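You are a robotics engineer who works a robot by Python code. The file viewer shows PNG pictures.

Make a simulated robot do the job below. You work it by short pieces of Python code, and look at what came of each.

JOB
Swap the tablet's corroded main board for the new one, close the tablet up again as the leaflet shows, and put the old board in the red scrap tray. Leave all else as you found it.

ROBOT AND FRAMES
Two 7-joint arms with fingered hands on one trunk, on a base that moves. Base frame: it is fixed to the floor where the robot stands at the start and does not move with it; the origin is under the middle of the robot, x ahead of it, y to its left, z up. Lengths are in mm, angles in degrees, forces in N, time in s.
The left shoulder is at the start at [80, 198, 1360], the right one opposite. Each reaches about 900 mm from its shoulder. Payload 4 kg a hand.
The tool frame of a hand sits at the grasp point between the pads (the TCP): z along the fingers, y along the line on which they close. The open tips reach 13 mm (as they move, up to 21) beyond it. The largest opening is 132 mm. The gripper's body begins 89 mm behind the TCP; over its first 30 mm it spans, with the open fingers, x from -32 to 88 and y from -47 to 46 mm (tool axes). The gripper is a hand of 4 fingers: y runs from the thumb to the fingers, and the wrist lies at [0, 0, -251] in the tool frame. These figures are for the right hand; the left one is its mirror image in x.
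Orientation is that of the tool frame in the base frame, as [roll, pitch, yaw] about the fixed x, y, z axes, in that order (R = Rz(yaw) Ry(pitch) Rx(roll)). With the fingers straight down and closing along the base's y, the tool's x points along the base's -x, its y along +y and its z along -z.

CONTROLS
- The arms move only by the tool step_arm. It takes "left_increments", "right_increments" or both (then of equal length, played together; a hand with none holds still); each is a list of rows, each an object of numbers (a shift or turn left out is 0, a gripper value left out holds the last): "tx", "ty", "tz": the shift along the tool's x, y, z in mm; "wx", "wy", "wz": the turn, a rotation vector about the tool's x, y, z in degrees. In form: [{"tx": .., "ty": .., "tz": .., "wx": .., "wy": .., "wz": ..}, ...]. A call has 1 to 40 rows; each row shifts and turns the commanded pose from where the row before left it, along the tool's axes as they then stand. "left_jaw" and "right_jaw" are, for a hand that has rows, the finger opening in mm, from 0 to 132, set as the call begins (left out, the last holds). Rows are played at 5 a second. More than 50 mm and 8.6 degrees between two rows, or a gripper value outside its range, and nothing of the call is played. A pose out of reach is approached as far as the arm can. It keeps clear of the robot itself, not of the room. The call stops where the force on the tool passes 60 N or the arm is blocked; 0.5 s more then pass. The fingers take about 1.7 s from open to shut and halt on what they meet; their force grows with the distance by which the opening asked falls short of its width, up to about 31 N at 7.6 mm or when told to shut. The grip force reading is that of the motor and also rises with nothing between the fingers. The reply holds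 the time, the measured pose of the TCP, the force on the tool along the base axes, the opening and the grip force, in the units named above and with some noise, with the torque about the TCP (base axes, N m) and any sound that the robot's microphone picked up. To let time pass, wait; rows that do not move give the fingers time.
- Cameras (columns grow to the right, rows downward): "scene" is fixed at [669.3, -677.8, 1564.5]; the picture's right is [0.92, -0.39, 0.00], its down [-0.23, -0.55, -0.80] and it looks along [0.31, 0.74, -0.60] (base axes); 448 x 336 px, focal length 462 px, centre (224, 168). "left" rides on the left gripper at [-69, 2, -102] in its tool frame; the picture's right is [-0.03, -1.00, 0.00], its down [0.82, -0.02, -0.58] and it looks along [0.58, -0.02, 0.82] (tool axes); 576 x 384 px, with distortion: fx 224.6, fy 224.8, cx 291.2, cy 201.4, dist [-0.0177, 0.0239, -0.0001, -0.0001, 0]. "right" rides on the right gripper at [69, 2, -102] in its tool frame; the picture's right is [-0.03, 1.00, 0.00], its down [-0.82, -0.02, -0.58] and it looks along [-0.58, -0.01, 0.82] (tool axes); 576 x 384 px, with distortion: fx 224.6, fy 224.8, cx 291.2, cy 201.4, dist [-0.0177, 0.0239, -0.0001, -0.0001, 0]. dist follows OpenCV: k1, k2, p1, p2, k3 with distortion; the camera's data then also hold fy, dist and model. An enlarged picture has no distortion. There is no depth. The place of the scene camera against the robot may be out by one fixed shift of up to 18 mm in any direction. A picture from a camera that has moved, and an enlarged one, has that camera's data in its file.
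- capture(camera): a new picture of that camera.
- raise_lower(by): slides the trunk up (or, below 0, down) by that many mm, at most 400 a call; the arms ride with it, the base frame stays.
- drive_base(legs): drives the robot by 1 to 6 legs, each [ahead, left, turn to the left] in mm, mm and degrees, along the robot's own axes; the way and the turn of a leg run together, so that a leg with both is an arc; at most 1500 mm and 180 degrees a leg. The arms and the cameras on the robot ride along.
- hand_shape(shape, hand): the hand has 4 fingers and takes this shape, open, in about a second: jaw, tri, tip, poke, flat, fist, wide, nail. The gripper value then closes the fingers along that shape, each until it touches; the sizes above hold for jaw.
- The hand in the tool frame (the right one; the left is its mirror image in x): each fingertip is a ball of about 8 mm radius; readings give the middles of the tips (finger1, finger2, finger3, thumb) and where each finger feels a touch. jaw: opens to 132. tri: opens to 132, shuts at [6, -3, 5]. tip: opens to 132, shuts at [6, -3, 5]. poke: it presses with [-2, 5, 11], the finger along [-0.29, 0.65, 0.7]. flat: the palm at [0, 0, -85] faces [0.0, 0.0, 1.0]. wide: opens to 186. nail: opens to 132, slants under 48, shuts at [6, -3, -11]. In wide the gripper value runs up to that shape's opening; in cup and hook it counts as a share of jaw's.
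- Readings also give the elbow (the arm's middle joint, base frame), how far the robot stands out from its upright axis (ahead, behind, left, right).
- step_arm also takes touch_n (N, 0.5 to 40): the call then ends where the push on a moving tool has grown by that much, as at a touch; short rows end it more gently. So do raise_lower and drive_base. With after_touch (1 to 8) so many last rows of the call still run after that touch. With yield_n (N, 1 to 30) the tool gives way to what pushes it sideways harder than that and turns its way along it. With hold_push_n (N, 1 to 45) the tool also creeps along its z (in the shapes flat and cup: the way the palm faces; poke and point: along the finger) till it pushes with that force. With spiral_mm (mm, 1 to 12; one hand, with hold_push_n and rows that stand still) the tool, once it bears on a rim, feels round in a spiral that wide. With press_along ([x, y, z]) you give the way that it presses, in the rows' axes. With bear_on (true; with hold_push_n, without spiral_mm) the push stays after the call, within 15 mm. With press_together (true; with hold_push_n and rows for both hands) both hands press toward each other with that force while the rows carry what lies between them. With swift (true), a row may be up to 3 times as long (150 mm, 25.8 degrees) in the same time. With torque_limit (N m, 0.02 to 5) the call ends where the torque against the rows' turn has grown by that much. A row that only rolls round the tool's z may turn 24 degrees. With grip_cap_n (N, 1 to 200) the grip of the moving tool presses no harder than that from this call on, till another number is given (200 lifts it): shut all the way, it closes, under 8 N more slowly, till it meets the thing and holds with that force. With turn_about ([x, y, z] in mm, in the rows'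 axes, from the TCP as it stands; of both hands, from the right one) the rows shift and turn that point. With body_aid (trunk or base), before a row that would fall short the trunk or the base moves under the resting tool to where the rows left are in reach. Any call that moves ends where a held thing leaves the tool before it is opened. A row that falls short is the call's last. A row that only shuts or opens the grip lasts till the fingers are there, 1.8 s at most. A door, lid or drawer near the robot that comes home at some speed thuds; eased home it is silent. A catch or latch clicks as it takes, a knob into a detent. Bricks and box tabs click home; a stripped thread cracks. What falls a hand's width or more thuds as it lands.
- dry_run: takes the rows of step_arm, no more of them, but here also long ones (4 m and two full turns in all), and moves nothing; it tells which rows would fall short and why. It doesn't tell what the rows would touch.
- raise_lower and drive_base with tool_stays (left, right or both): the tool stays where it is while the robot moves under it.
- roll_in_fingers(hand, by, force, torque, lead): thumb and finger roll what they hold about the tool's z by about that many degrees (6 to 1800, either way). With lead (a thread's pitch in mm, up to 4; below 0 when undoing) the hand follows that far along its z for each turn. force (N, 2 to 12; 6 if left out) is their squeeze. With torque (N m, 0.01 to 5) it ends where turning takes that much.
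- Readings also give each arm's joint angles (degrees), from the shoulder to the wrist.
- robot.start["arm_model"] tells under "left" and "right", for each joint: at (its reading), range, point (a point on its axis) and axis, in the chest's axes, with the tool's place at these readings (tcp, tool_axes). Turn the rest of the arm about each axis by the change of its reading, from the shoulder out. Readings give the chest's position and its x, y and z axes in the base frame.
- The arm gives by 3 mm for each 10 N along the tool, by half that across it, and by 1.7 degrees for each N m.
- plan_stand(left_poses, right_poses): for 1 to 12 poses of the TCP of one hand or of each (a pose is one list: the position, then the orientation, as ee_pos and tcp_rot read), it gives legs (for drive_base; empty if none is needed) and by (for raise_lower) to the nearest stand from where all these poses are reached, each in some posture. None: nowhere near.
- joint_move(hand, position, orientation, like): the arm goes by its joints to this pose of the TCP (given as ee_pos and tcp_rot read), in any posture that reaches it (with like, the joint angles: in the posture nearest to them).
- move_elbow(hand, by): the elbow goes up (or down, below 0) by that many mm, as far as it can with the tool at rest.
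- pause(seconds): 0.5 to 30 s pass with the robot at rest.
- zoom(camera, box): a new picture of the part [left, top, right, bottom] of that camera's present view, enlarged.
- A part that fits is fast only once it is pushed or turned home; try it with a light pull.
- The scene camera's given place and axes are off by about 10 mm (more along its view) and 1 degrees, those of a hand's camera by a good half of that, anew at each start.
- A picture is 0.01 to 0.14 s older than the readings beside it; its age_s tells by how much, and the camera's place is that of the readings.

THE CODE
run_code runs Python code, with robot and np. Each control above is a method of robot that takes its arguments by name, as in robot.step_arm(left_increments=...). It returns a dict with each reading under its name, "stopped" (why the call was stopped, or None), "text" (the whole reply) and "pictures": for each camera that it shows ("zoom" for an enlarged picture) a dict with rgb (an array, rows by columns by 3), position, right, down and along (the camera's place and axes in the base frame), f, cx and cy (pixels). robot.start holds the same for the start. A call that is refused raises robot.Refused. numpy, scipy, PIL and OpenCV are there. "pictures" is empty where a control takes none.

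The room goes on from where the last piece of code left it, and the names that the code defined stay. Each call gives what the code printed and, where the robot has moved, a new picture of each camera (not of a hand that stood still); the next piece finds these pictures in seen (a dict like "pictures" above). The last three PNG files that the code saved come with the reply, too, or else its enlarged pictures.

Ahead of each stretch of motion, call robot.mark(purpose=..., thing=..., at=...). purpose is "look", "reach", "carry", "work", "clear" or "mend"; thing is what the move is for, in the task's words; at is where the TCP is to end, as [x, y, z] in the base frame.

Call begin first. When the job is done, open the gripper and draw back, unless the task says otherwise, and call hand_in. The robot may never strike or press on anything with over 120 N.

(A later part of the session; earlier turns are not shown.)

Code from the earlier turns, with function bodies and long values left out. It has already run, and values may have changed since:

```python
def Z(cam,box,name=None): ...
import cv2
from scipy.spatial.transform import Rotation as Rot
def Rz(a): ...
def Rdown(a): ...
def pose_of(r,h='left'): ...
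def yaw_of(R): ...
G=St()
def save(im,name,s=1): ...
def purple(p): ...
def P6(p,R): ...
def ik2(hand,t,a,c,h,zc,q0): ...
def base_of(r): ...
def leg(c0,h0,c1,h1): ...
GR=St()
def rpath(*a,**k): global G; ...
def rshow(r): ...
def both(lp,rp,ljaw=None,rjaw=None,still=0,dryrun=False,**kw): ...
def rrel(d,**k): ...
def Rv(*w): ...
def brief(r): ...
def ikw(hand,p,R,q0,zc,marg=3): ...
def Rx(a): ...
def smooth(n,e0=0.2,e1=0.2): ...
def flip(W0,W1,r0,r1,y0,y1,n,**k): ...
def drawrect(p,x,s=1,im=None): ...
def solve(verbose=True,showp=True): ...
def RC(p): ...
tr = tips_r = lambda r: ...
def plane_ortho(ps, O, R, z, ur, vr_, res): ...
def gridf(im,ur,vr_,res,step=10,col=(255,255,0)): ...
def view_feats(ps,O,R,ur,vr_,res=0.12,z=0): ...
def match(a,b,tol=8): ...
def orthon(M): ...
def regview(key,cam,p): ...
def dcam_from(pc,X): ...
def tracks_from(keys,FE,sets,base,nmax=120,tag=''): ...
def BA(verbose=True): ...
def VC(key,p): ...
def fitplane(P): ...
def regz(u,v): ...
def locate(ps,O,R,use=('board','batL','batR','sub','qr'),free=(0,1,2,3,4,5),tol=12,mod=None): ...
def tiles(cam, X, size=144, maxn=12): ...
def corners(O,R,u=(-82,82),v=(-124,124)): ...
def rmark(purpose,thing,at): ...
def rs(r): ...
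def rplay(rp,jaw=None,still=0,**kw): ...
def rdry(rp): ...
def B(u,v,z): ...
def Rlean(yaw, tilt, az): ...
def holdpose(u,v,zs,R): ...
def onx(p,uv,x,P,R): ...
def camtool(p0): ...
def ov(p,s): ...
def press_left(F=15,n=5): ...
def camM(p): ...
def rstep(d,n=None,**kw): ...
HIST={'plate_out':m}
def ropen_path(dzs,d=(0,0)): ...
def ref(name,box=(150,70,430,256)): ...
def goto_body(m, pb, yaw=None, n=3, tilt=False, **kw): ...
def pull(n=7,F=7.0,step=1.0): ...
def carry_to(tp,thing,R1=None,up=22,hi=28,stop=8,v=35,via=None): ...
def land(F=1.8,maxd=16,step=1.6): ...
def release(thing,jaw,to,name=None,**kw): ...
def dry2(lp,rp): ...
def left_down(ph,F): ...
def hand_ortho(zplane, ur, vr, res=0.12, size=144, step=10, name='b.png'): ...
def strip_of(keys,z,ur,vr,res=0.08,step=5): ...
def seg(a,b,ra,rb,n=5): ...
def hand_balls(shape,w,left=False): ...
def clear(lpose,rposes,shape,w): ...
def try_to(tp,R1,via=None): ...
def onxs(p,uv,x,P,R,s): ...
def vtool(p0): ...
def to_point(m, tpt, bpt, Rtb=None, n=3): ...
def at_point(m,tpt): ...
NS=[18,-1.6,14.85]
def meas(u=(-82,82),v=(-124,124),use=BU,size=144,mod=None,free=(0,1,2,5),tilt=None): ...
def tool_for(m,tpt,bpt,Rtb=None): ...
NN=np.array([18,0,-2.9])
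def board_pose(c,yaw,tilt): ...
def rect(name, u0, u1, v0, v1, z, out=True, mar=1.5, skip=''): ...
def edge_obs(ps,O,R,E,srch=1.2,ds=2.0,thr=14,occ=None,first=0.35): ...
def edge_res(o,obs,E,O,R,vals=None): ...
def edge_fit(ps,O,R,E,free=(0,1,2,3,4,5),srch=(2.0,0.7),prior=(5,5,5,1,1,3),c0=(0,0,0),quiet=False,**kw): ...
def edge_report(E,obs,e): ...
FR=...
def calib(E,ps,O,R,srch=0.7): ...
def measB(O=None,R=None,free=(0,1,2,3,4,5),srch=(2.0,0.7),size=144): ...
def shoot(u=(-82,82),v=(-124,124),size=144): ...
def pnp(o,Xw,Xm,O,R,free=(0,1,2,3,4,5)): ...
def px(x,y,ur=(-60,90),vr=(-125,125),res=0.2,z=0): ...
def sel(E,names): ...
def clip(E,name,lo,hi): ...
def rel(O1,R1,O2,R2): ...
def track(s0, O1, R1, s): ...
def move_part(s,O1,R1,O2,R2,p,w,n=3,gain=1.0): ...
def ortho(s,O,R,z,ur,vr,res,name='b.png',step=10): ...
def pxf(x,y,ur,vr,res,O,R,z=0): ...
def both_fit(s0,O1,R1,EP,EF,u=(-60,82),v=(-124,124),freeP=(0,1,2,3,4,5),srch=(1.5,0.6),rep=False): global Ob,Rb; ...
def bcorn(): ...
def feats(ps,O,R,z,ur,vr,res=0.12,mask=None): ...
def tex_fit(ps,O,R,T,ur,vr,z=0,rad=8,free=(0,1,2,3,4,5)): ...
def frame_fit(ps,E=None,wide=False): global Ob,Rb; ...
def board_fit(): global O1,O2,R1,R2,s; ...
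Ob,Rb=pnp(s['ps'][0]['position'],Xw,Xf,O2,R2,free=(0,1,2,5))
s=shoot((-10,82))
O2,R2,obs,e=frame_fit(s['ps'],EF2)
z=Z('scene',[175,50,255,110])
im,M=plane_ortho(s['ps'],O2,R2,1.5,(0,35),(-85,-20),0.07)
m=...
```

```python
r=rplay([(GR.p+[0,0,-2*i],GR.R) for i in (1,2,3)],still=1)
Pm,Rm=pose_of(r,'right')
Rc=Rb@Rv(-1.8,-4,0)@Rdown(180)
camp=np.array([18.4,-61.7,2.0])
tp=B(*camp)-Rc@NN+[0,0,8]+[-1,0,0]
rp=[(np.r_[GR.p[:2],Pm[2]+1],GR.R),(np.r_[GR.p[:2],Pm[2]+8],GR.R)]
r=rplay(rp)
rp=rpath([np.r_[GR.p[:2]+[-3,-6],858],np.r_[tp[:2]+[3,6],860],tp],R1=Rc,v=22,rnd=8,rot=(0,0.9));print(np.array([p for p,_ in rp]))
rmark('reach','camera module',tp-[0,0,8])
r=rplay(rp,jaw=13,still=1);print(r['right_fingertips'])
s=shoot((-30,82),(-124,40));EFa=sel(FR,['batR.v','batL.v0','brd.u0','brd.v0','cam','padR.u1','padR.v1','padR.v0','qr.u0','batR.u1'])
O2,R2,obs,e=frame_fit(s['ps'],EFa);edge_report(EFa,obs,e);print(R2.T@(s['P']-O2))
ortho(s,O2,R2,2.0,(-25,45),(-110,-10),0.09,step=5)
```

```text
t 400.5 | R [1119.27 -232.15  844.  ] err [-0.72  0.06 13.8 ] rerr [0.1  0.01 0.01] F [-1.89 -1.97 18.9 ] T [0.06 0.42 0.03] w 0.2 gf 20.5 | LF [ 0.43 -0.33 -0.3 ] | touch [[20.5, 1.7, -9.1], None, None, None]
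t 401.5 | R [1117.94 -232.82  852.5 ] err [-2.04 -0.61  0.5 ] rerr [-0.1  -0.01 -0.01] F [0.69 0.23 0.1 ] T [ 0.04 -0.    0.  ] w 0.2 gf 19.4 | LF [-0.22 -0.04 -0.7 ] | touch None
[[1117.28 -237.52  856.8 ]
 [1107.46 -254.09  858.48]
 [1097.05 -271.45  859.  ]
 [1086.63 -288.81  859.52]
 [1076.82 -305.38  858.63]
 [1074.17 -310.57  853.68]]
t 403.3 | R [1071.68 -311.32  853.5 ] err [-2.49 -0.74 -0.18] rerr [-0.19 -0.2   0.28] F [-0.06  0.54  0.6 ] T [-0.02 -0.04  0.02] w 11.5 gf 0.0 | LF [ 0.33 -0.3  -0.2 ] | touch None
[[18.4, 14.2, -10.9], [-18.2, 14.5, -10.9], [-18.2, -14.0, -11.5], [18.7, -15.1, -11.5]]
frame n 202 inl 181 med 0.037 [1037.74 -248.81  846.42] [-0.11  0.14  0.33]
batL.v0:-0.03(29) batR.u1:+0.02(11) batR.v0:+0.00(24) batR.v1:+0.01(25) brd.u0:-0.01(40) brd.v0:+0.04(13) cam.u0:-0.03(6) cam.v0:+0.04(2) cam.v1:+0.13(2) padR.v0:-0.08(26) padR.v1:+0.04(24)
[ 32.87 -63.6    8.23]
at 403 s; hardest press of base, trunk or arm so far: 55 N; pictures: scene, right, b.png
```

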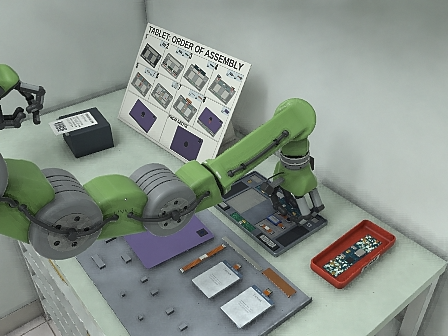

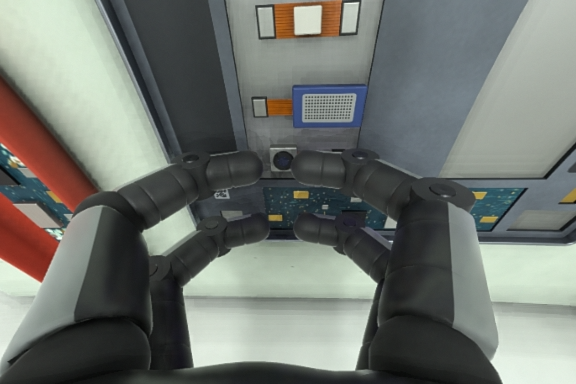

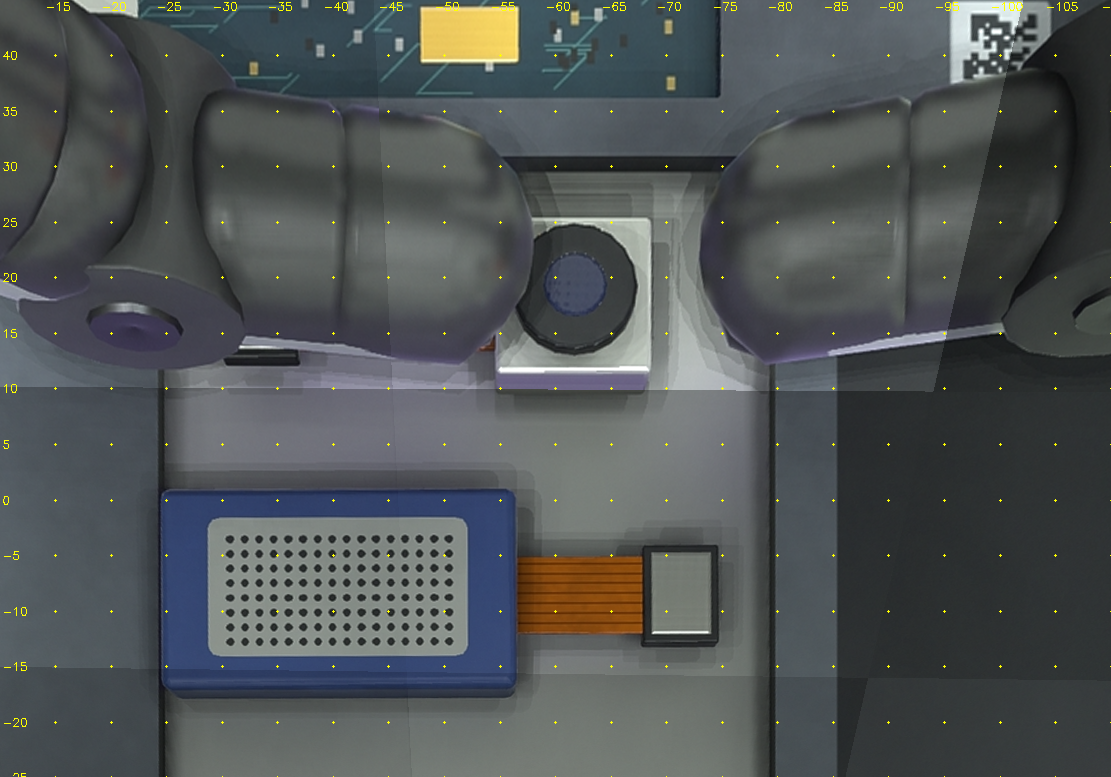

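```python
m=HIST['cam_grip'];EFc=sel(FR,['batR.v','batR.u1','brd.u0','brd.v0','padR.u1','padR.v1','padR.v0','qr'])
best=None
for d in [(0,0,0),(0,0,1),(0,0,-1),(1,0,0),(-1,0,0)]:
    O,R,obs,e=edge_fit(m['ps'],m['O']+d,m['R'],EFc,srch=(1.1,0.6),prior=(5,5,5,.3,.3,3),quiet=True);n=(abs(e)<0.1).sum()
    if best is None or n>best[0]: best=(n,O,R,obs,e)
n,O,R,obs,e=best;print(n,len(e),R.T@(m['P']-O),Rot.from_matrix(R).as_rotvec(degrees=True));edge_report(EFc,obs,e)
m['Oe'],m['Re']=O,R
im,M=plane_ortho(m['ps'],O,R,2.0,(52,76),(-112,-62),0.04);save(gridf(im,(52,76),(-112,-62),0.04,step=2),'a.png')
ortho(s,O2,R2,2.0,(6.4,30.4),(-75.7,-25.7),0.04,step=2)
```

```text
147 159 [ 82.24 -97.6   -0.52] [-0.3   0.35  2.25]
batR.u1:+0.04(27) batR.v0:-0.01(13) batR.v1:-0.01(12) brd.u0:-0.03(48) brd.v0:+0.08(10) padR.u1:+0.01(13) padR.v0:-0.02(10) padR.v1:+0.00(10) qr.u0:-0.01(4) qr.u1:-0.19(4) qr.v0:+0.01(4) qr.v1:-0.12(4)
at 403 s; hardest press of base, trunk or arm so far: 55 N; pictures: a.png, b.png
```

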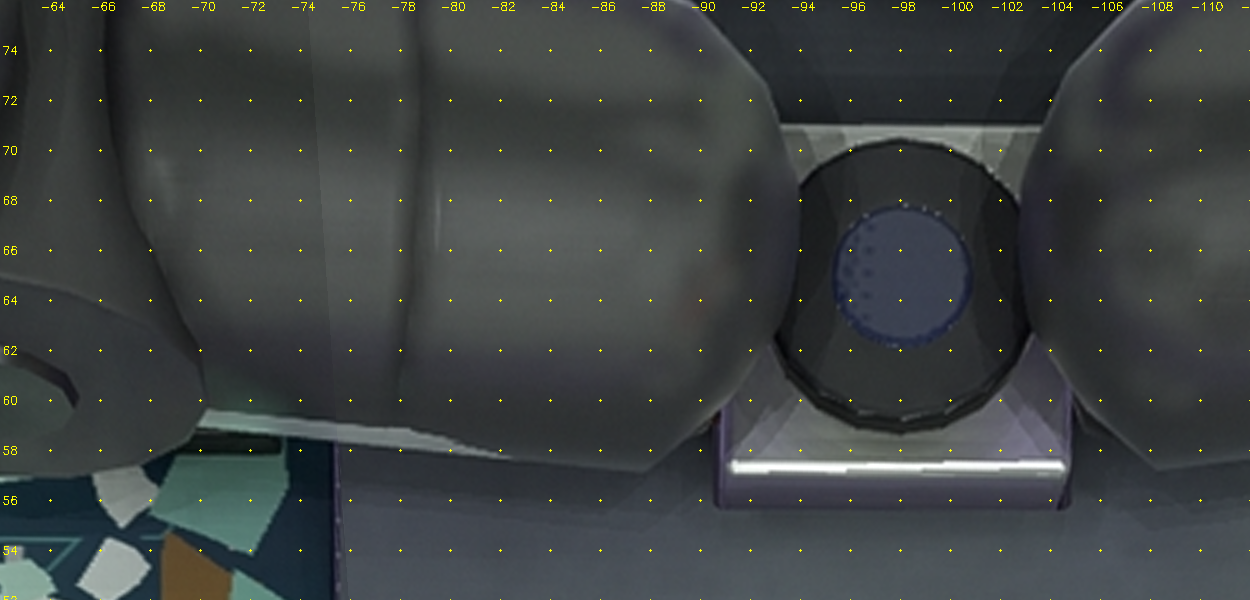

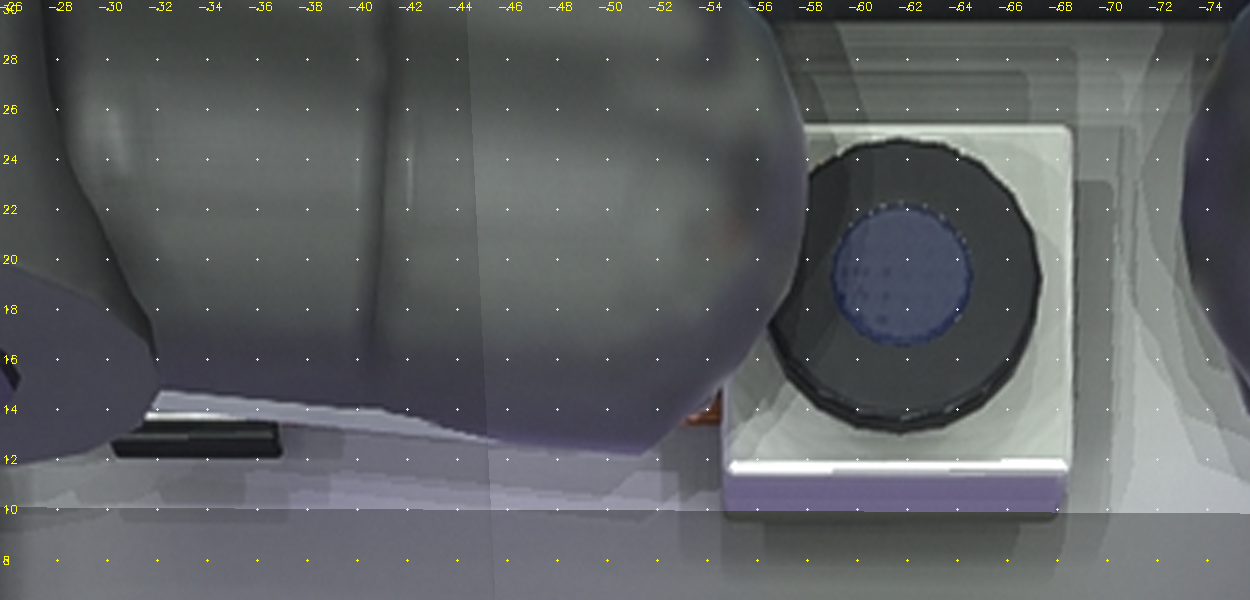

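```python
def mk(s,O2,R2): return dict(s,O=O2,R=R2,pb=R2.T@(s['P']-O2),Rb=R2.T@s['Rt'])
def look(E,u=(-82,82),v=(-124,124),wide=False,rep=False):
    global s,O2,R2,m
    s=shoot(u,v);O2,R2,obs,e=frame_fit(s['ps'],E,wide=wide)
    if rep: edge_report(E,obs,e)
    m=mk(s,O2,R2);print('tool in body',m['pb'],'yaw %.2f'%yaw_of(m['Rb']),m['Rb'][:2,2]*57.3);return m
m=mk(s,O2,R2);print(yaw_of(m['Rb']),m['Rb'][:2,2]*57.3,at_point(m,NN))
Rtb=Rv(-1.8,-4,0)@Rdown(180)
tp=to_point(m,NN,(18.45,-61.6,2.6),Rtb,n=1)[0]
d=tp[0]-GR.p;print(d)
rp=[(GR.p+[d[0]*a,d[1]*a,d[2]*b],tp[1]) for a,b in [(0.5,0.1),(0.9,0.35),(1,0.65),(1,0.9),(1,1)]]
r=rplay(rp,still=1);print(r['right_fingertips'])
m=look(EFa,(-30,82),(-124,40));print(at_point(m,NN))
ortho(s,O2,R2,2.0,(6.4,30.4),(-85.7,-25.7),0.05,step=2)
```

```text
180.3510411295607 [ 4.37 -1.71] [ 14.7  -63.62   9.75]
[ 3.71  1.94 -7.28]
t 404.6 | R [1076.75 -308.37  847.1 ] err [-1.13  0.27  0.7 ] rerr [ 0.36 -0.07  0.1 ] F [-0.03  0.63 -0.3 ] T [-0.01 -0.02 -0.01] w 11.5 gf 0.0 | LF [0.49 0.28 0.  ] | touch None
[[18.4, 14.2, -10.9], [-18.2, 14.5, -10.9], [-18.2, -14.0, -11.5], [18.7, -15.1, -11.5]]
frame n 210 inl 196 med 0.040 [1039.13 -249.07  845.98] [-0.12  0.03  0.27]
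tool in body [ 37.05 -61.64   0.86] yaw 179.85 [ 3.72 -1.41]
[ 18.9  -61.52   2.58]
at 405 s; hardest press of base, trunk or arm so far: 55 N; pictures: scene, right, b.png
```

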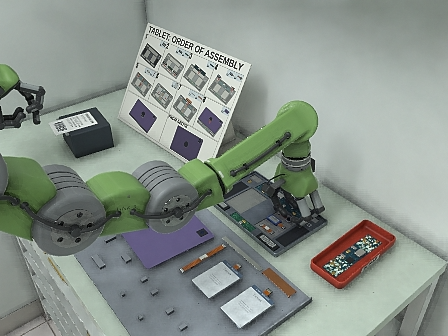

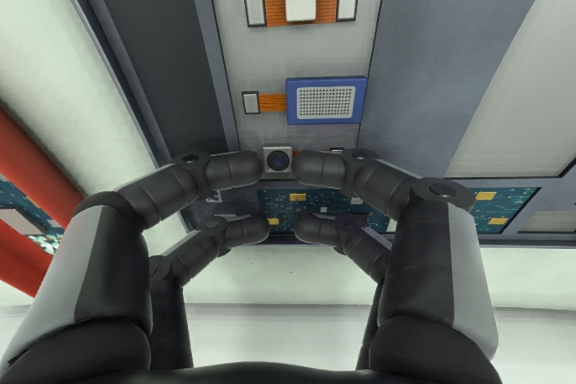

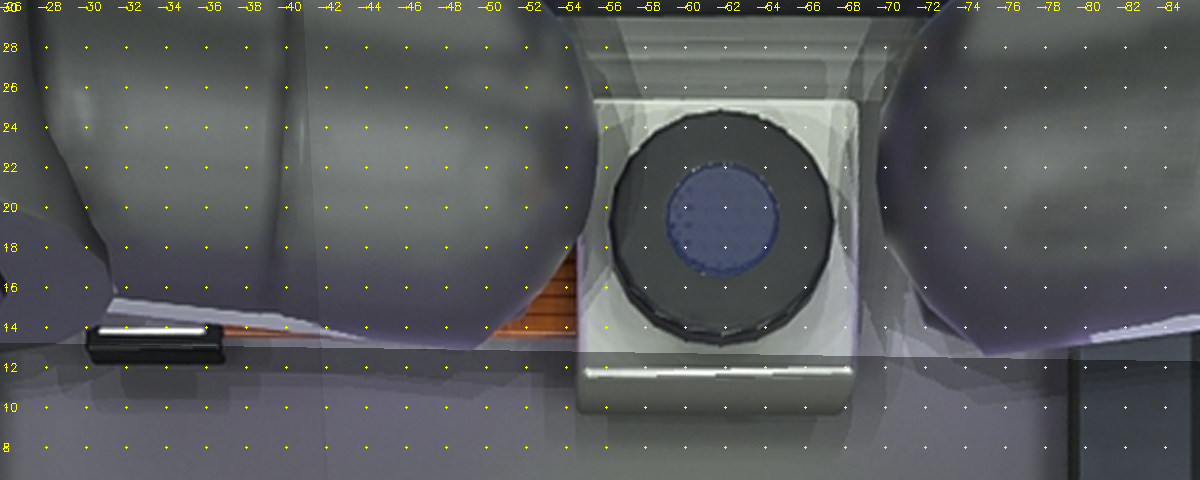

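```python
r=rplay([(GR.p+Rb@[-0.3,0.4,-1.1],GR.R)],still=1)
r=rplay([],jaw=0,still=7,grip_cap_n=8);print(r['right_fingertips'])
m=look(EFa,(-30,82),(-124,40));print(at_point(m,NN))
ortho(s,O2,R2,2.0,(6.4,30.4),(-85.7,-25.7),0.05,step=2)
```

```text
t 405.1 | R [1075.67 -308.9   844.9 ] err [-1.91 -0.66 -0.4 ] rerr [ 0.36 -0.17  0.1 ] F [ 0.03 -0.63  0.1 ] T [ 0.   -0.02 -0.02] w 11.5 gf 0.0 | LF [ 0.14 -0.25  0.1 ] | touch None
t 406.9 | R [1075.7 -308.8  845.1] err [-1.88 -0.56 -0.2 ] rerr [ 0.36 -0.17  0.1 ] F [ 0.04 -0.38  0.29] T [-0.01 -0.03 -0.01] w 3.1 gf 7.8 | LF [ 0.03  0.03 -0.21] | touch [[20.3, 6.4, -2.6], None, None, [17.8, -7.3, -2.4]]
[[17.3, 11.9, -10.6], [-17.8, 6.3, -11.9], [-17.7, -5.8, -12.1], [18.8, -10.6, -10.5]]
frame n 203 inl 164 med 0.035 [1037.43 -249.29  846.29] [ 0.02 -0.31  0.64]
tool in body [ 36.63 -61.62  -0.78] yaw 179.69 [ 3.47 -1.65]
[ 18.49 -61.44   1.02]
at 407 s; hardest press of base, trunk or arm so far: 55 N; pictures: scene, right, b.png
```

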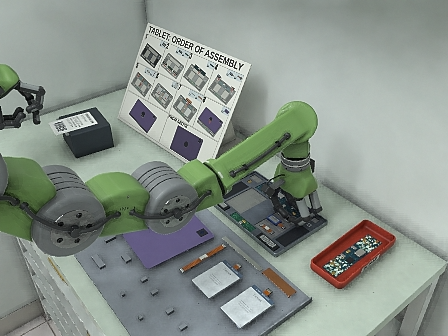

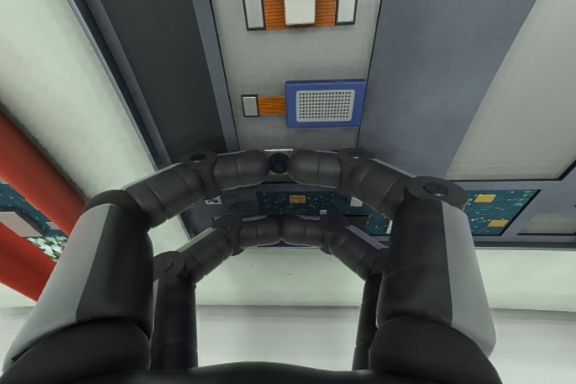

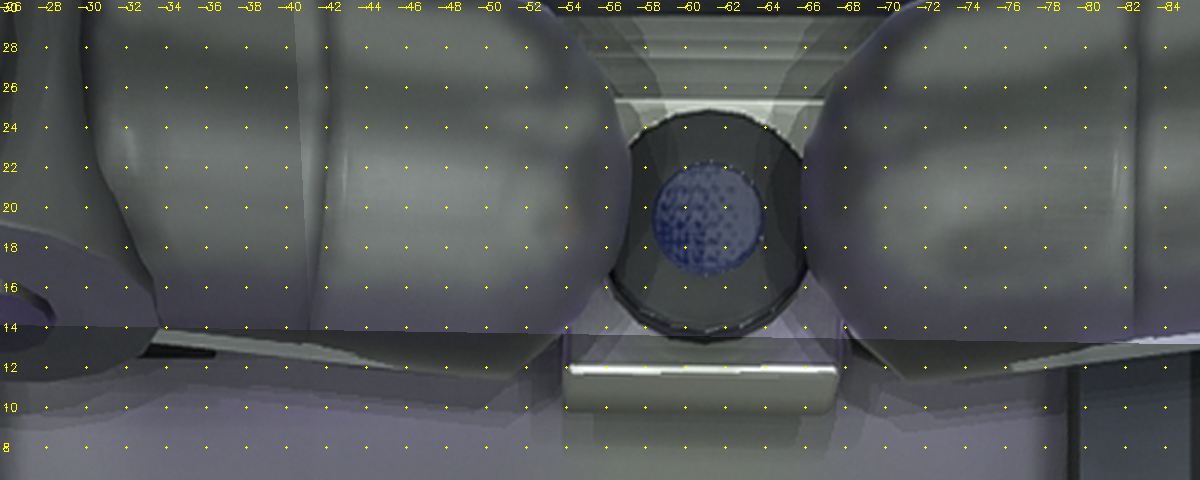

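```python
EC=[('c.u1',0,7,-4,4,0,1),('c.u0b',0,-7,-5.5,5.5,-4,-1),('c.v0',1,-7,-6.5,-5.2,0,-1),('c.v1',1,7,-6.5,-5.2,0,1),('c.conn',0,-5,25.5,27.5,-2.6,-1)]
O1,R1,obs,e=edge_fit(s['ps'],O2+R2@[18.5,-60.9,2.0],R2,EC[:4],free=(0,1,5),srch=(0.6,0.4),ds=0.7,thr=6);edge_report(EC,obs,e);rel(O1,R1,O2,R2)
def inhand(name):
    z=Z('right',[230,125,326,189]);HIST[name]=z;return z['rgb']
g0=inhand('cam_in0');sg,Og,Rg=s,O1.copy(),R1.copy()
tp=move_part(s,O1,R1,O2,R2,(64,-98,6.8),(0,0,0),n=1)[0]
rp=rpath([GR.p+[0,0,13],tp[0]+[0,0,7],tp[0]],R1=tp[1],v=16,rnd=8,rot=(0.1,0.9));print(np.array([p for p,_ in rp]))
rmark('carry','camera module',tp[0]-[0,0,4.8])
r=rplay(rp,still=1);print(r['right_fingertips'])
EFc=sel(FR,['batR.v','batR.u1','brd.u0','brd.v0','padR.u1','padR.v1','padR.v0','qr.u0'])
m=look(EFc,(-10,82),(-124,0),rep=True)
O1,R1=track(sg,Og,Rg,s);rel(O1,R1,O2,R2)
save(np.hstack([g0,inhand('cam_in1')]),'a.png')
ortho(s,O2,R2,0,(40,80),(-125,-60),0.06,step=5)
```

```text
edges n 32 inl 18 med 0.025 [1056.24 -309.98  848.37] [ 0.02 -0.31 -0.38]
c.u1:+0.25(12) c.u0b:-0.02(16) c.v0:+0.13(2) c.v1:+0.07(2)
part in body [ 18.15 -60.89   2.  ] rot [-0.01 -0.   -1.02]
tool step [ 46.24 -36.27   5.03] [ 0.   -0.    1.02]
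[[1077.58 -308.24  849.76]
 [1082.62 -312.19  858.19]
 [1093.42 -320.66  857.97]
 [1104.22 -329.13  857.74]
 [1115.02 -337.6   857.52]
 [1123.76 -344.46  854.79]
 [1123.83 -344.51  850.33]]
t 408.6 | R [1123.6 -344.5  850.7] err [-0.23  0.01  0.37] rerr [ 0.06  0.03 -0.03] F [ 1.03 -0.39  0.6 ] T [-0.06  0.02  0.01] w 3.1 gf 8.2 | LF [-0.88 -0.17 -0.3 ] | touch [[19.2, 6.4, -2.3], None, None, [18.9, -7.1, -2.9]]
[[17.3, 11.9, -10.6], [-17.8, 6.3, -11.9], [-17.7, -5.8, -12.1], [18.8, -10.6, -10.5]]
frame n 147 inl 146 med 0.019 [1039.38 -248.7   845.93] [-0.32  0.29  0.33]
batR.u1:+0.03(27) batR.v0:-0.01(12) batR.v1:+0.01(11) brd.u0:-0.02(50) brd.v0:-0.00(12) padR.u1:+0.01(13) padR.v0:-0.01(9) padR.v1:+0.02(9) qr.u0:-0.01(4)
tool in body [ 84.31 -97.42   5.54] yaw 180.75 [ 3.78 -1.32]
part in body [ 65.8  -97.05   8.23] rot [ 0.26 -0.29  0.06]
at 409 s; hardest press of base, trunk or arm so far: 55 N; pictures: scene, right, a.png, b.png
```

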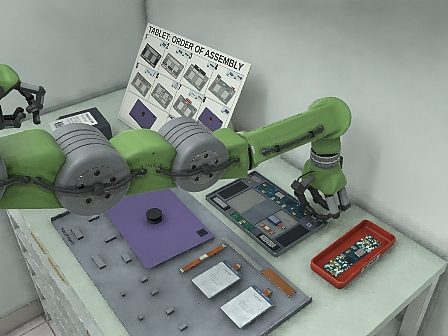

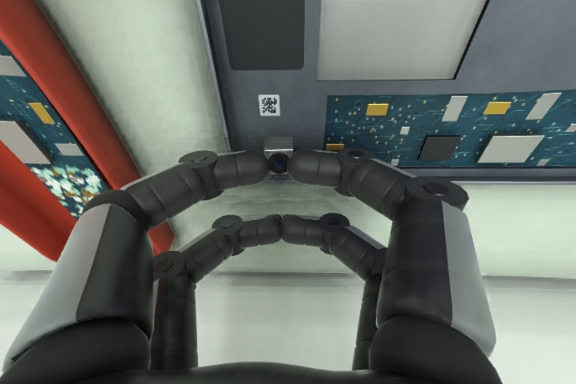

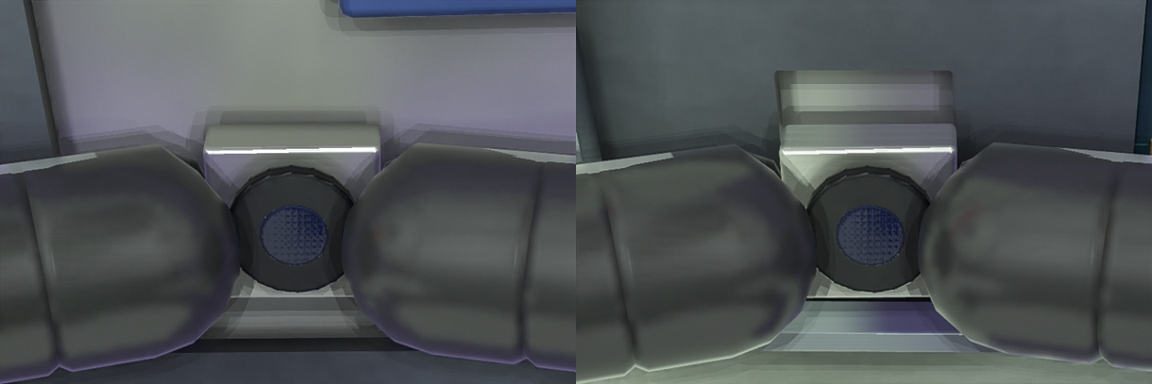

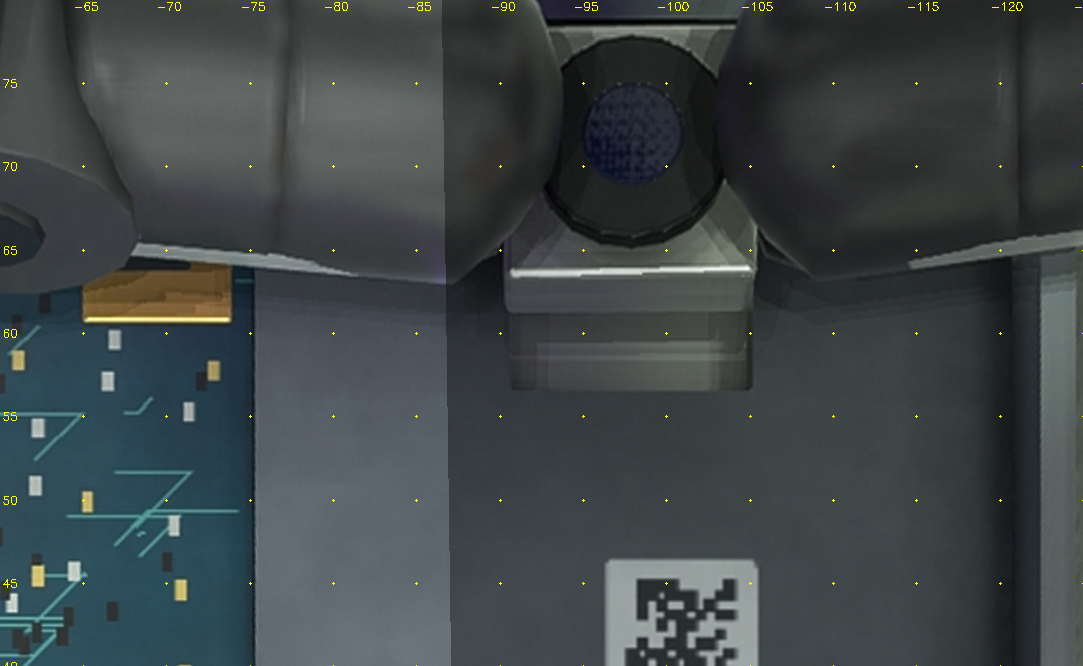

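```python
Og=Og+Rg@[0.27,0,0];Rg=Rg@Rz(0.4)
O1,R1=track(sg,Og,Rg,s)
rp=move_part(s,O1,R1,O2,R2,(64.1,-97.95,5.0),(0,0,0),n=4)
r=rplay(rp,still=1);print(r['right_fingertips'])
m=look(EFc,(-10,82),(-124,0))
O1,R1=track(sg,Og,Rg,s);rel(O1,R1,O2,R2)
save(np.hstack([g0,inhand('cam_in1')]),'a.png')
ortho(s,O2,R2,0,(48,76),(-115,-62),0.045,step=2)
```

```text
tool step [-2.   -1.09 -3.31] [-0.26  0.29 -0.46]
t 409.7 | R [1121.54 -345.59  847.9 ] err [-0.29  0.01  0.87] rerr [0.02 0.04 0.  ] F [ 1.64  0.69 -0.1 ] T [ 0.    0.01 -0.01] w 2.3 gf 7.9 | LF [ 0.34  0.84 -0.5 ] | touch [[15.5, 7.3, -2.1], None, None, [19.8, -6.7, -1.8]]
[[17.3, 11.9, -10.6], [-17.8, 6.3, -11.9], [-17.7, -5.8, -12.1], [18.1, -11.2, -8.4]]
frame n 149 inl 148 med 0.021 [1038.62 -248.02  845.92] [-0.37  0.13  0.36]
tool in body [ 82.07 -98.28   2.08] yaw 180.31 [ 3.47 -1.68]
part in body [ 63.84 -97.74   4.87] rot [-0.08  0.   -0.01]
at 410 s; hardest press of base, trunk or arm so far: 55 N; pictures: scene, right, a.png, b.png
```

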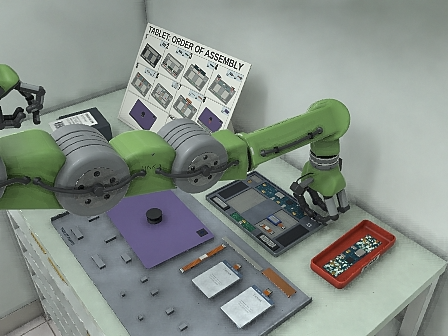

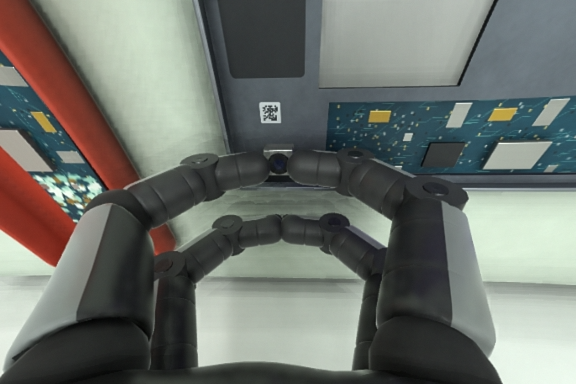

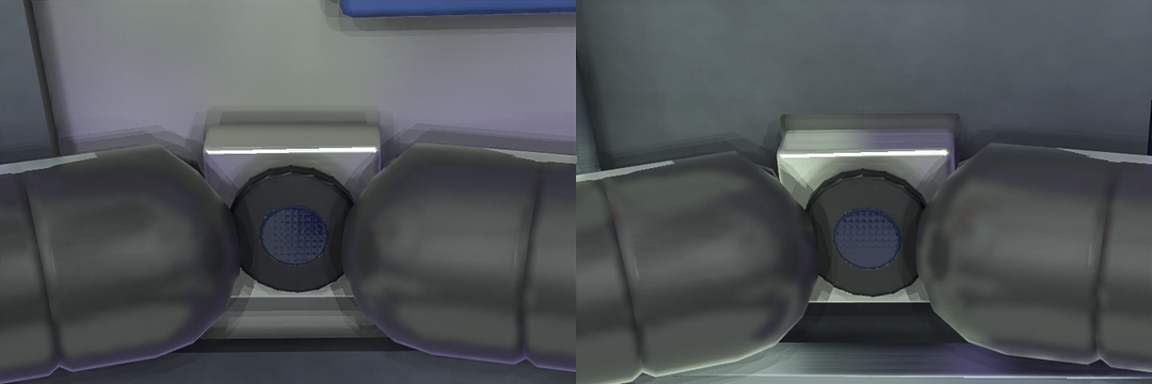

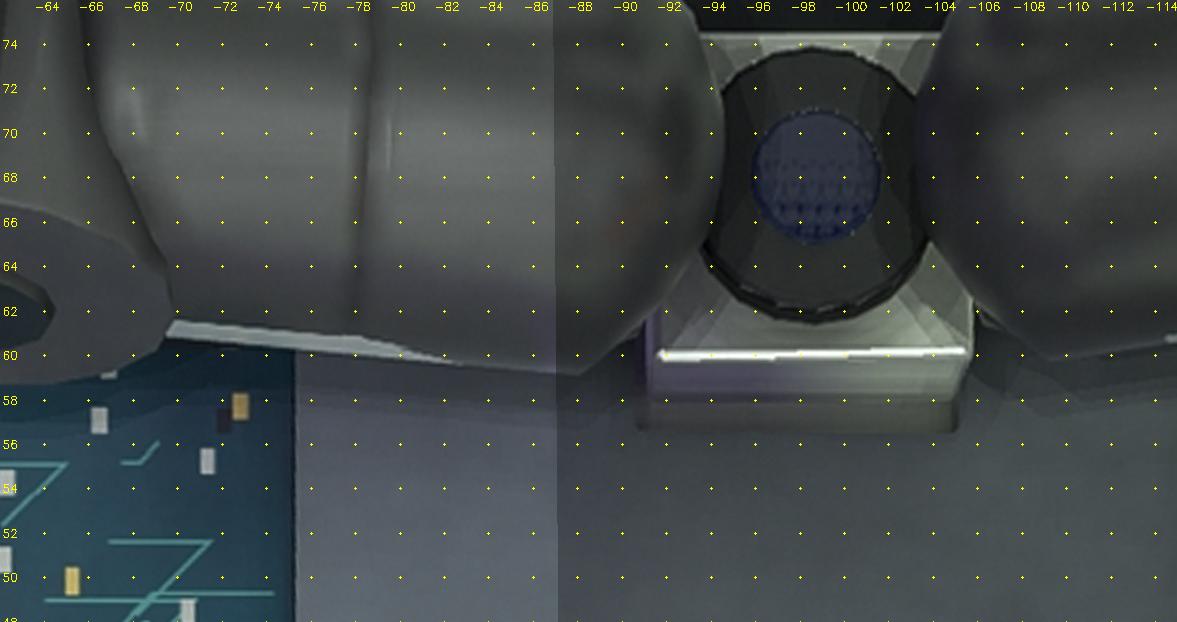

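```python
d=Rb@[-0.2,0.15,-2.0]
r=rplay([(GR.p+d*[a,a,b],GR.R) for a,b in [(0.7,0.15),(1,0.4),(1,0.7),(1,1)]],still=1);print(r['right_fingertips'])
m=look(EFc,(-10,82),(-124,0))
O1,R1=track(sg,Og,Rg,s);rel(O1,R1,O2,R2)
save(np.hstack([g0,inhand('cam_in1')]),'a.png')
ortho(s,O2,R2,0,(48,76),(-115,-62),0.045,step=2)
```

```text
t 410.8 | R [1121.3  -347.18  846.  ] err [-0.32 -1.74  0.97] rerr [ 0.02  0.04 -0.1 ] F [0.32 1.16 0.3 ] T [ 0.01  0.01 -0.02] w 2.0 gf 7.7 | LF [ 0.47  0.18 -0.2 ] | touch [[21.1, 6.7, -1.7], None, None, [22.1, -7.3, -1.7]]
[[17.3, 11.9, -10.6], [-17.8, 6.3, -11.9], [-17.7, -5.8, -12.1], [18.1, -11.2, -8.4]]
frame n 146 inl 146 med 0.020 [1039.28 -249.26  846.01] [-0.35  0.28  0.29]
tool in body [ 81.36 -98.56   0.21] yaw 180.32 [ 3.54 -1.71]
part in body [ 63.13 -98.03   2.98] rot [-0.11 -0.05  0.01]
at 411 s; hardest press of base, trunk or arm so far: 55 N; pictures: scene, a.png, b.png
```

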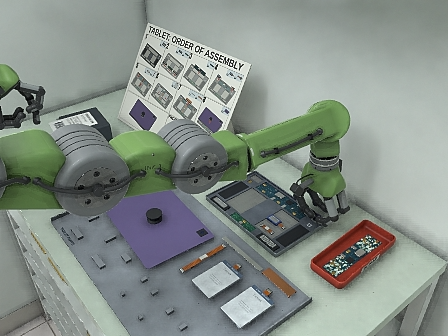

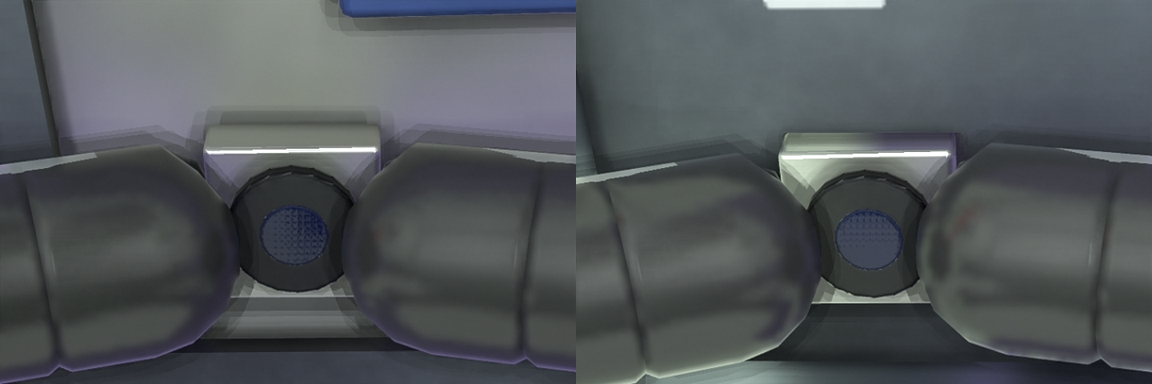

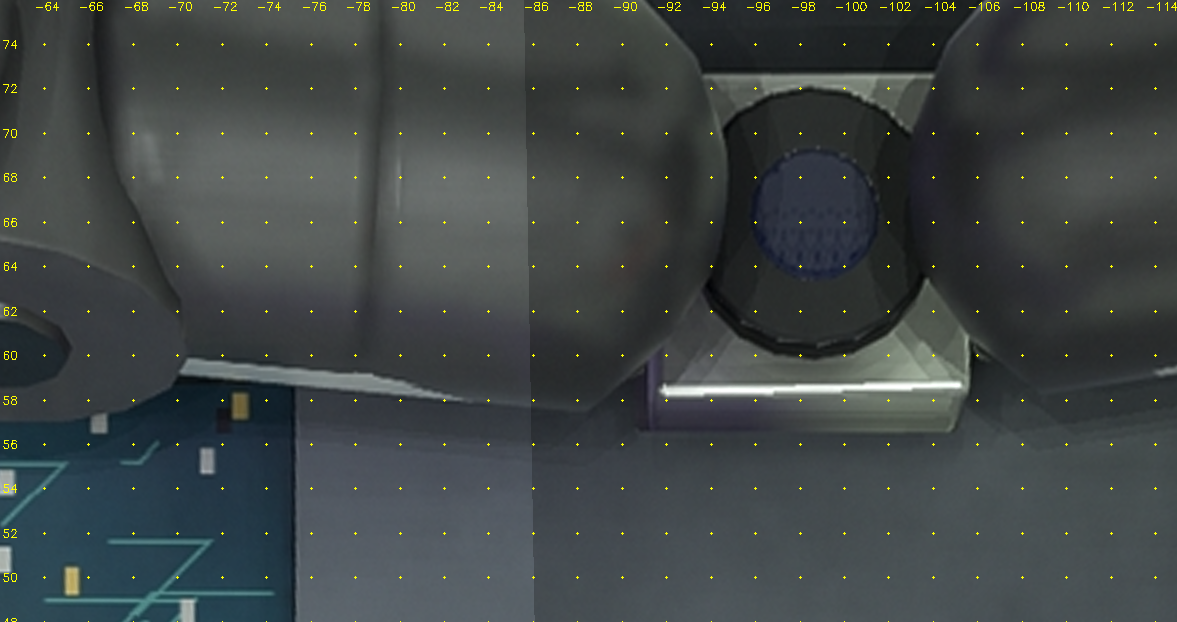

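```python
p0=GR.p.copy()
r=rplay([(p0+Rb@[0.2,0.15,-0.4],GR.R),(p0+Rb@[0.3,0.2,-0.7],GR.R)])
p0=GR.p.copy();rmark('clear','camera module',p0+[0,0,6])
r=rplay([(p0+[0,0,h],GR.R) for h in (0,0,0,0.8,3,5.5,6)],jaw=12);print(r['right_fingertips'])
m=look(EFc,(-10,82),(-124,0))
ortho(s,O2,R2,2.0,(48,76),(-115,-62),0.045,step=2)
```

```text
t 411.5 | R [1121.2  -347.15  845.7 ] err [-0.72 -1.91  1.37] rerr [-0.08  0.04 -0.1 ] F [-0.29  1.95  0.9 ] T [-0.02  0.05  0.  ] w 1.9 gf 8.2 | LF [-0.06 -0.6  -0.4 ] | touch [[21.4, 7.2, -2.3], None, None, [22.0, -7.0, -2.0]]
   ! heard: snap
t 414.1 | R [1120.63 -345.85  851.3 ] err [-1.29 -0.61  0.97] rerr [0.12 0.05 0.01] F [ 0.31 -0.4   0.4 ] T [-0.04  0.01  0.03] w 12.1 gf 0.0 | LF [-0.94  0.36 -0.3 ] | touch None
[[17.9, 14.0, -10.0], [-18.1, 12.5, -11.2], [-17.9, -12.7, -11.0], [18.6, -14.9, -9.8]]
frame n 153 inl 149 med 0.021 [1038.73 -249.4   846.26] [-0.38  0.33  0.23]
tool in body [ 81.53 -98.41   5.26] yaw 180.40 [ 3.57 -1.71]
at 414 s; hardest press of base, trunk or arm so far: 55 N; pictures: scene, right, b.png
```

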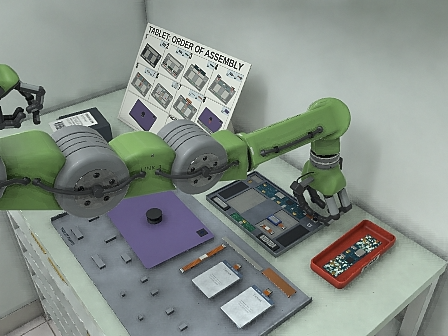

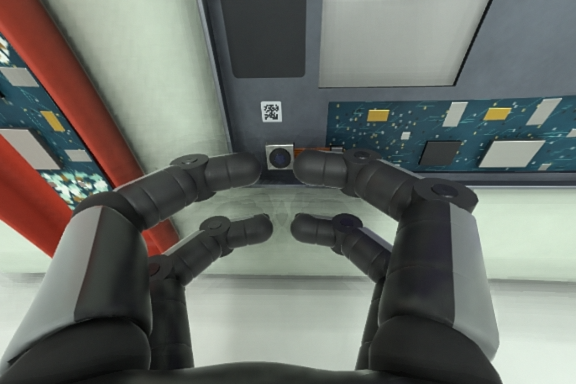

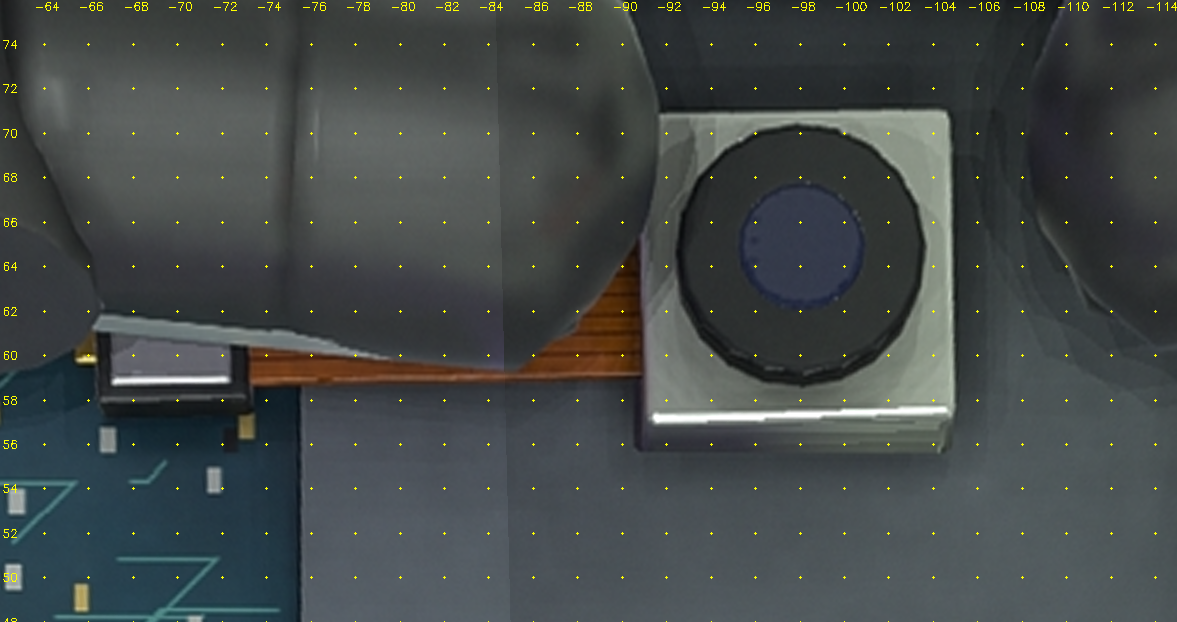

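```python
HIST['cam_done']=s
Rsb=Rv(5.5,-0.3,0)@Rdown(270)
spk=np.array([-8.5,-43.1,0.7])
tp=B(*spk)-Rb@Rsb@NS;print(tp,Rb.T@(tp-Ob))
rmark('reach','blue speaker',tp)
rp=rpath([GR.p+[0,0,22],tp+[8,-6,34]],R1=Rb@Rsb,v=22,rnd=15,rot=(0.1,1.0))
print(len(rp));rdry(rp)
r=rplay(rp)
r=robot.hand_shape(shape='jaw',hand='right');G.last=r
rp=[(GR.p+(tp+[0,0,9]-GR.p)*np.array([a,a,b]),GR.R) for a,b in [(0.15,0.05),(0.35,0.12),(0.55,0.22),(0.75,0.35),(0.9,0.5),(1,0.68),(1,0.85),(1,1)]]
r=rplay(rp,jaw=7,still=2);print(r['right_fingertips'])
EFs=sel(FR,['batR','batL.v0','brd.u0','brd.u1','brd.v0','padR.v1','padR.u1','padR.u0','sub'])
m=look(EFs,(-82,82),(-124,10),wide=True,rep=True);print(at_point(m,NS))
ortho(s,O2,R2,3.0,(-52,12),(-85,-15),0.07,step=5)
```

```text
[1028.66 -276.04  863.46] [-10.18 -26.61  17.2 ]
17
17 every row is in reach
t 418.3 | R [1035.22 -282.63  896.8 ] err [-1.44 -0.59 -0.66] rerr [-0.3   0.   -0.14] F [ 0.12  0.07 -0.7 ] T [ 0.01  0.02 -0.03] w 12.0 gf 0.1 | LF [-0.99  0.17  0.3 ] | touch None
t 421.7 | R [1026.91 -277.42  874.2 ] err [-1.75 -1.38  1.74] rerr [-0.3   0.   -0.14] F [-0.25  0.06 -0.35] T [0.   0.01 0.  ] w 8.8 gf 0.0 | LF [-0.14 -0.3  -0.08] | touch None
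[[17.7, 9.6, 3.6], [-17.9, 8.9, 3.8], [-18.2, -8.5, 3.9], [19.5, -12.8, 4.9]]
frame n 231 inl 210 med 0.027 [1039.06 -250.04  845.83] [-0.09 -0.09  0.2 ]
batR.u0:+0.02(21) batR.u1:+0.03(21) batR.v0:-0.02(41) batR.v1:+0.39(7) brd.u0:-0.04(33) brd.u1:+0.00(28) brd.v0:+0.00(13) padR.u0:-0.07(8) padR.u1:+0.00(9) padR.v1:+0.01(36) sub.u1:+0.01(8) sub.v0:+0.03(6)
tool in body [-11.57 -28.38  27.33] yaw 269.84 [0.29 5.29]
[ -9.95 -44.94  10.89]
at 422 s; hardest press of base, trunk or arm so far: 55 N; pictures: scene, right, b.png
```

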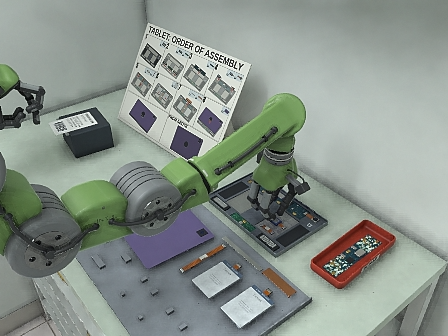

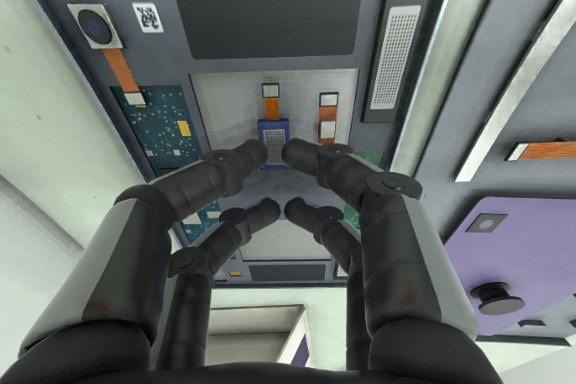

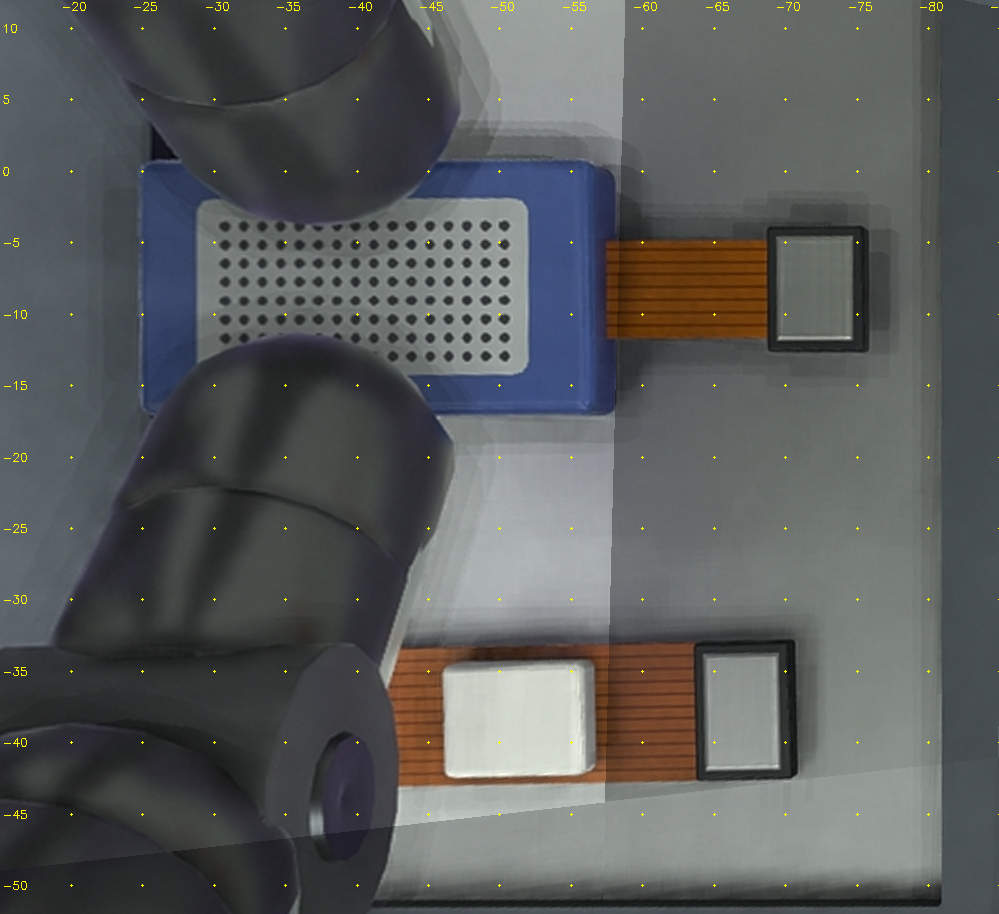

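```python
ES=rect('gr',-6.2,6.2,-11.6,11.6,0.05,out=False,mar=1.2,skip='v1')+[('gr.v1',1,11.6,-3,3,0.05,-1)]
ES=[('gr.u0',0,-6.2,-10.5,-5,0.05,1),('gr.u1',0,6.2,-10.5,-7,0.05,-1),('gr.v0',1,-11.6,-5,5,0.05,1),('gr.v1',1,11.6,-3,3,0.05,-1),('b.v1',1,16,-5,6,0,1)]
O1,R1,obs,e=edge_fit(s['ps'],O2+R2@[-8.1,-40.5,3.0],R2,ES,free=(0,1,5),srch=(0.6,0.4),ds=0.8,thr=6);edge_report(ES,obs,e);rel(O1,R1,O2,R2)
ortho(s,O1,R1,-1.5,(-12,12),(-40,20),0.05,'a.png',step=2)
mm=HIST['spk_hover'];EFq=sel(FR,['batL','brd.u0','brd.u1','brd.v1','padL','sfx'])
best=None
for d in [(0,0,0),(0,0,1),(0,0,-1),(1,0,0),(-1,0,0),(0,1,0),(0,-1,0)]:
    O,R,obs,e=edge_fit(mm['ps'],mm['O']+d,mm['R'],EFq,srch=(1.1,0.6),prior=(5,5,5,.3,.3,3),quiet=True);n=(abs(e)<0.1).sum()
    if best is None or n>best[0]: best=(n,O,R,obs,e)
n,O,R,obs,e=best;print(n,len(e));edge_report(EFq,obs,e);mm['Oe'],mm['Re']=O,R
ortho(mm,O+R@[64,100,3],R,-1.5,(-12,12),(-40,20),0.05,'b.png',step=2)
```

```text
edges n 47 inl 33 med 0.028 [1031.14 -290.5   848.89] [-0.09 -0.09  0.15]
gr.u0:+0.02(7) gr.u1:-0.04(5) gr.v0:+0.01(13) gr.v1:+0.02(8) b.v1:-0.25(14)
part in body [ -8.05 -40.43   3.  ] rot [-0.    0.   -0.05]
145 175
batL.u1:+0.06(20) batL.v0:-0.00(23) batL.v1:+0.04(22) brd.u0:-0.02(32) brd.u1:-0.00(31) brd.v1:-0.09(1) sfx.u0:-0.24(3) sfx.u1:+0.20(3) sfx.v0:-0.00(5) sfx.v1:+0.07(5) padL.u1:+0.02(6) padL.v0:-0.21(13) padL.v1:-0.02(11)
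at 422 s; hardest press of base, trunk or arm so far: 55 N; pictures: a.png, b.png
```

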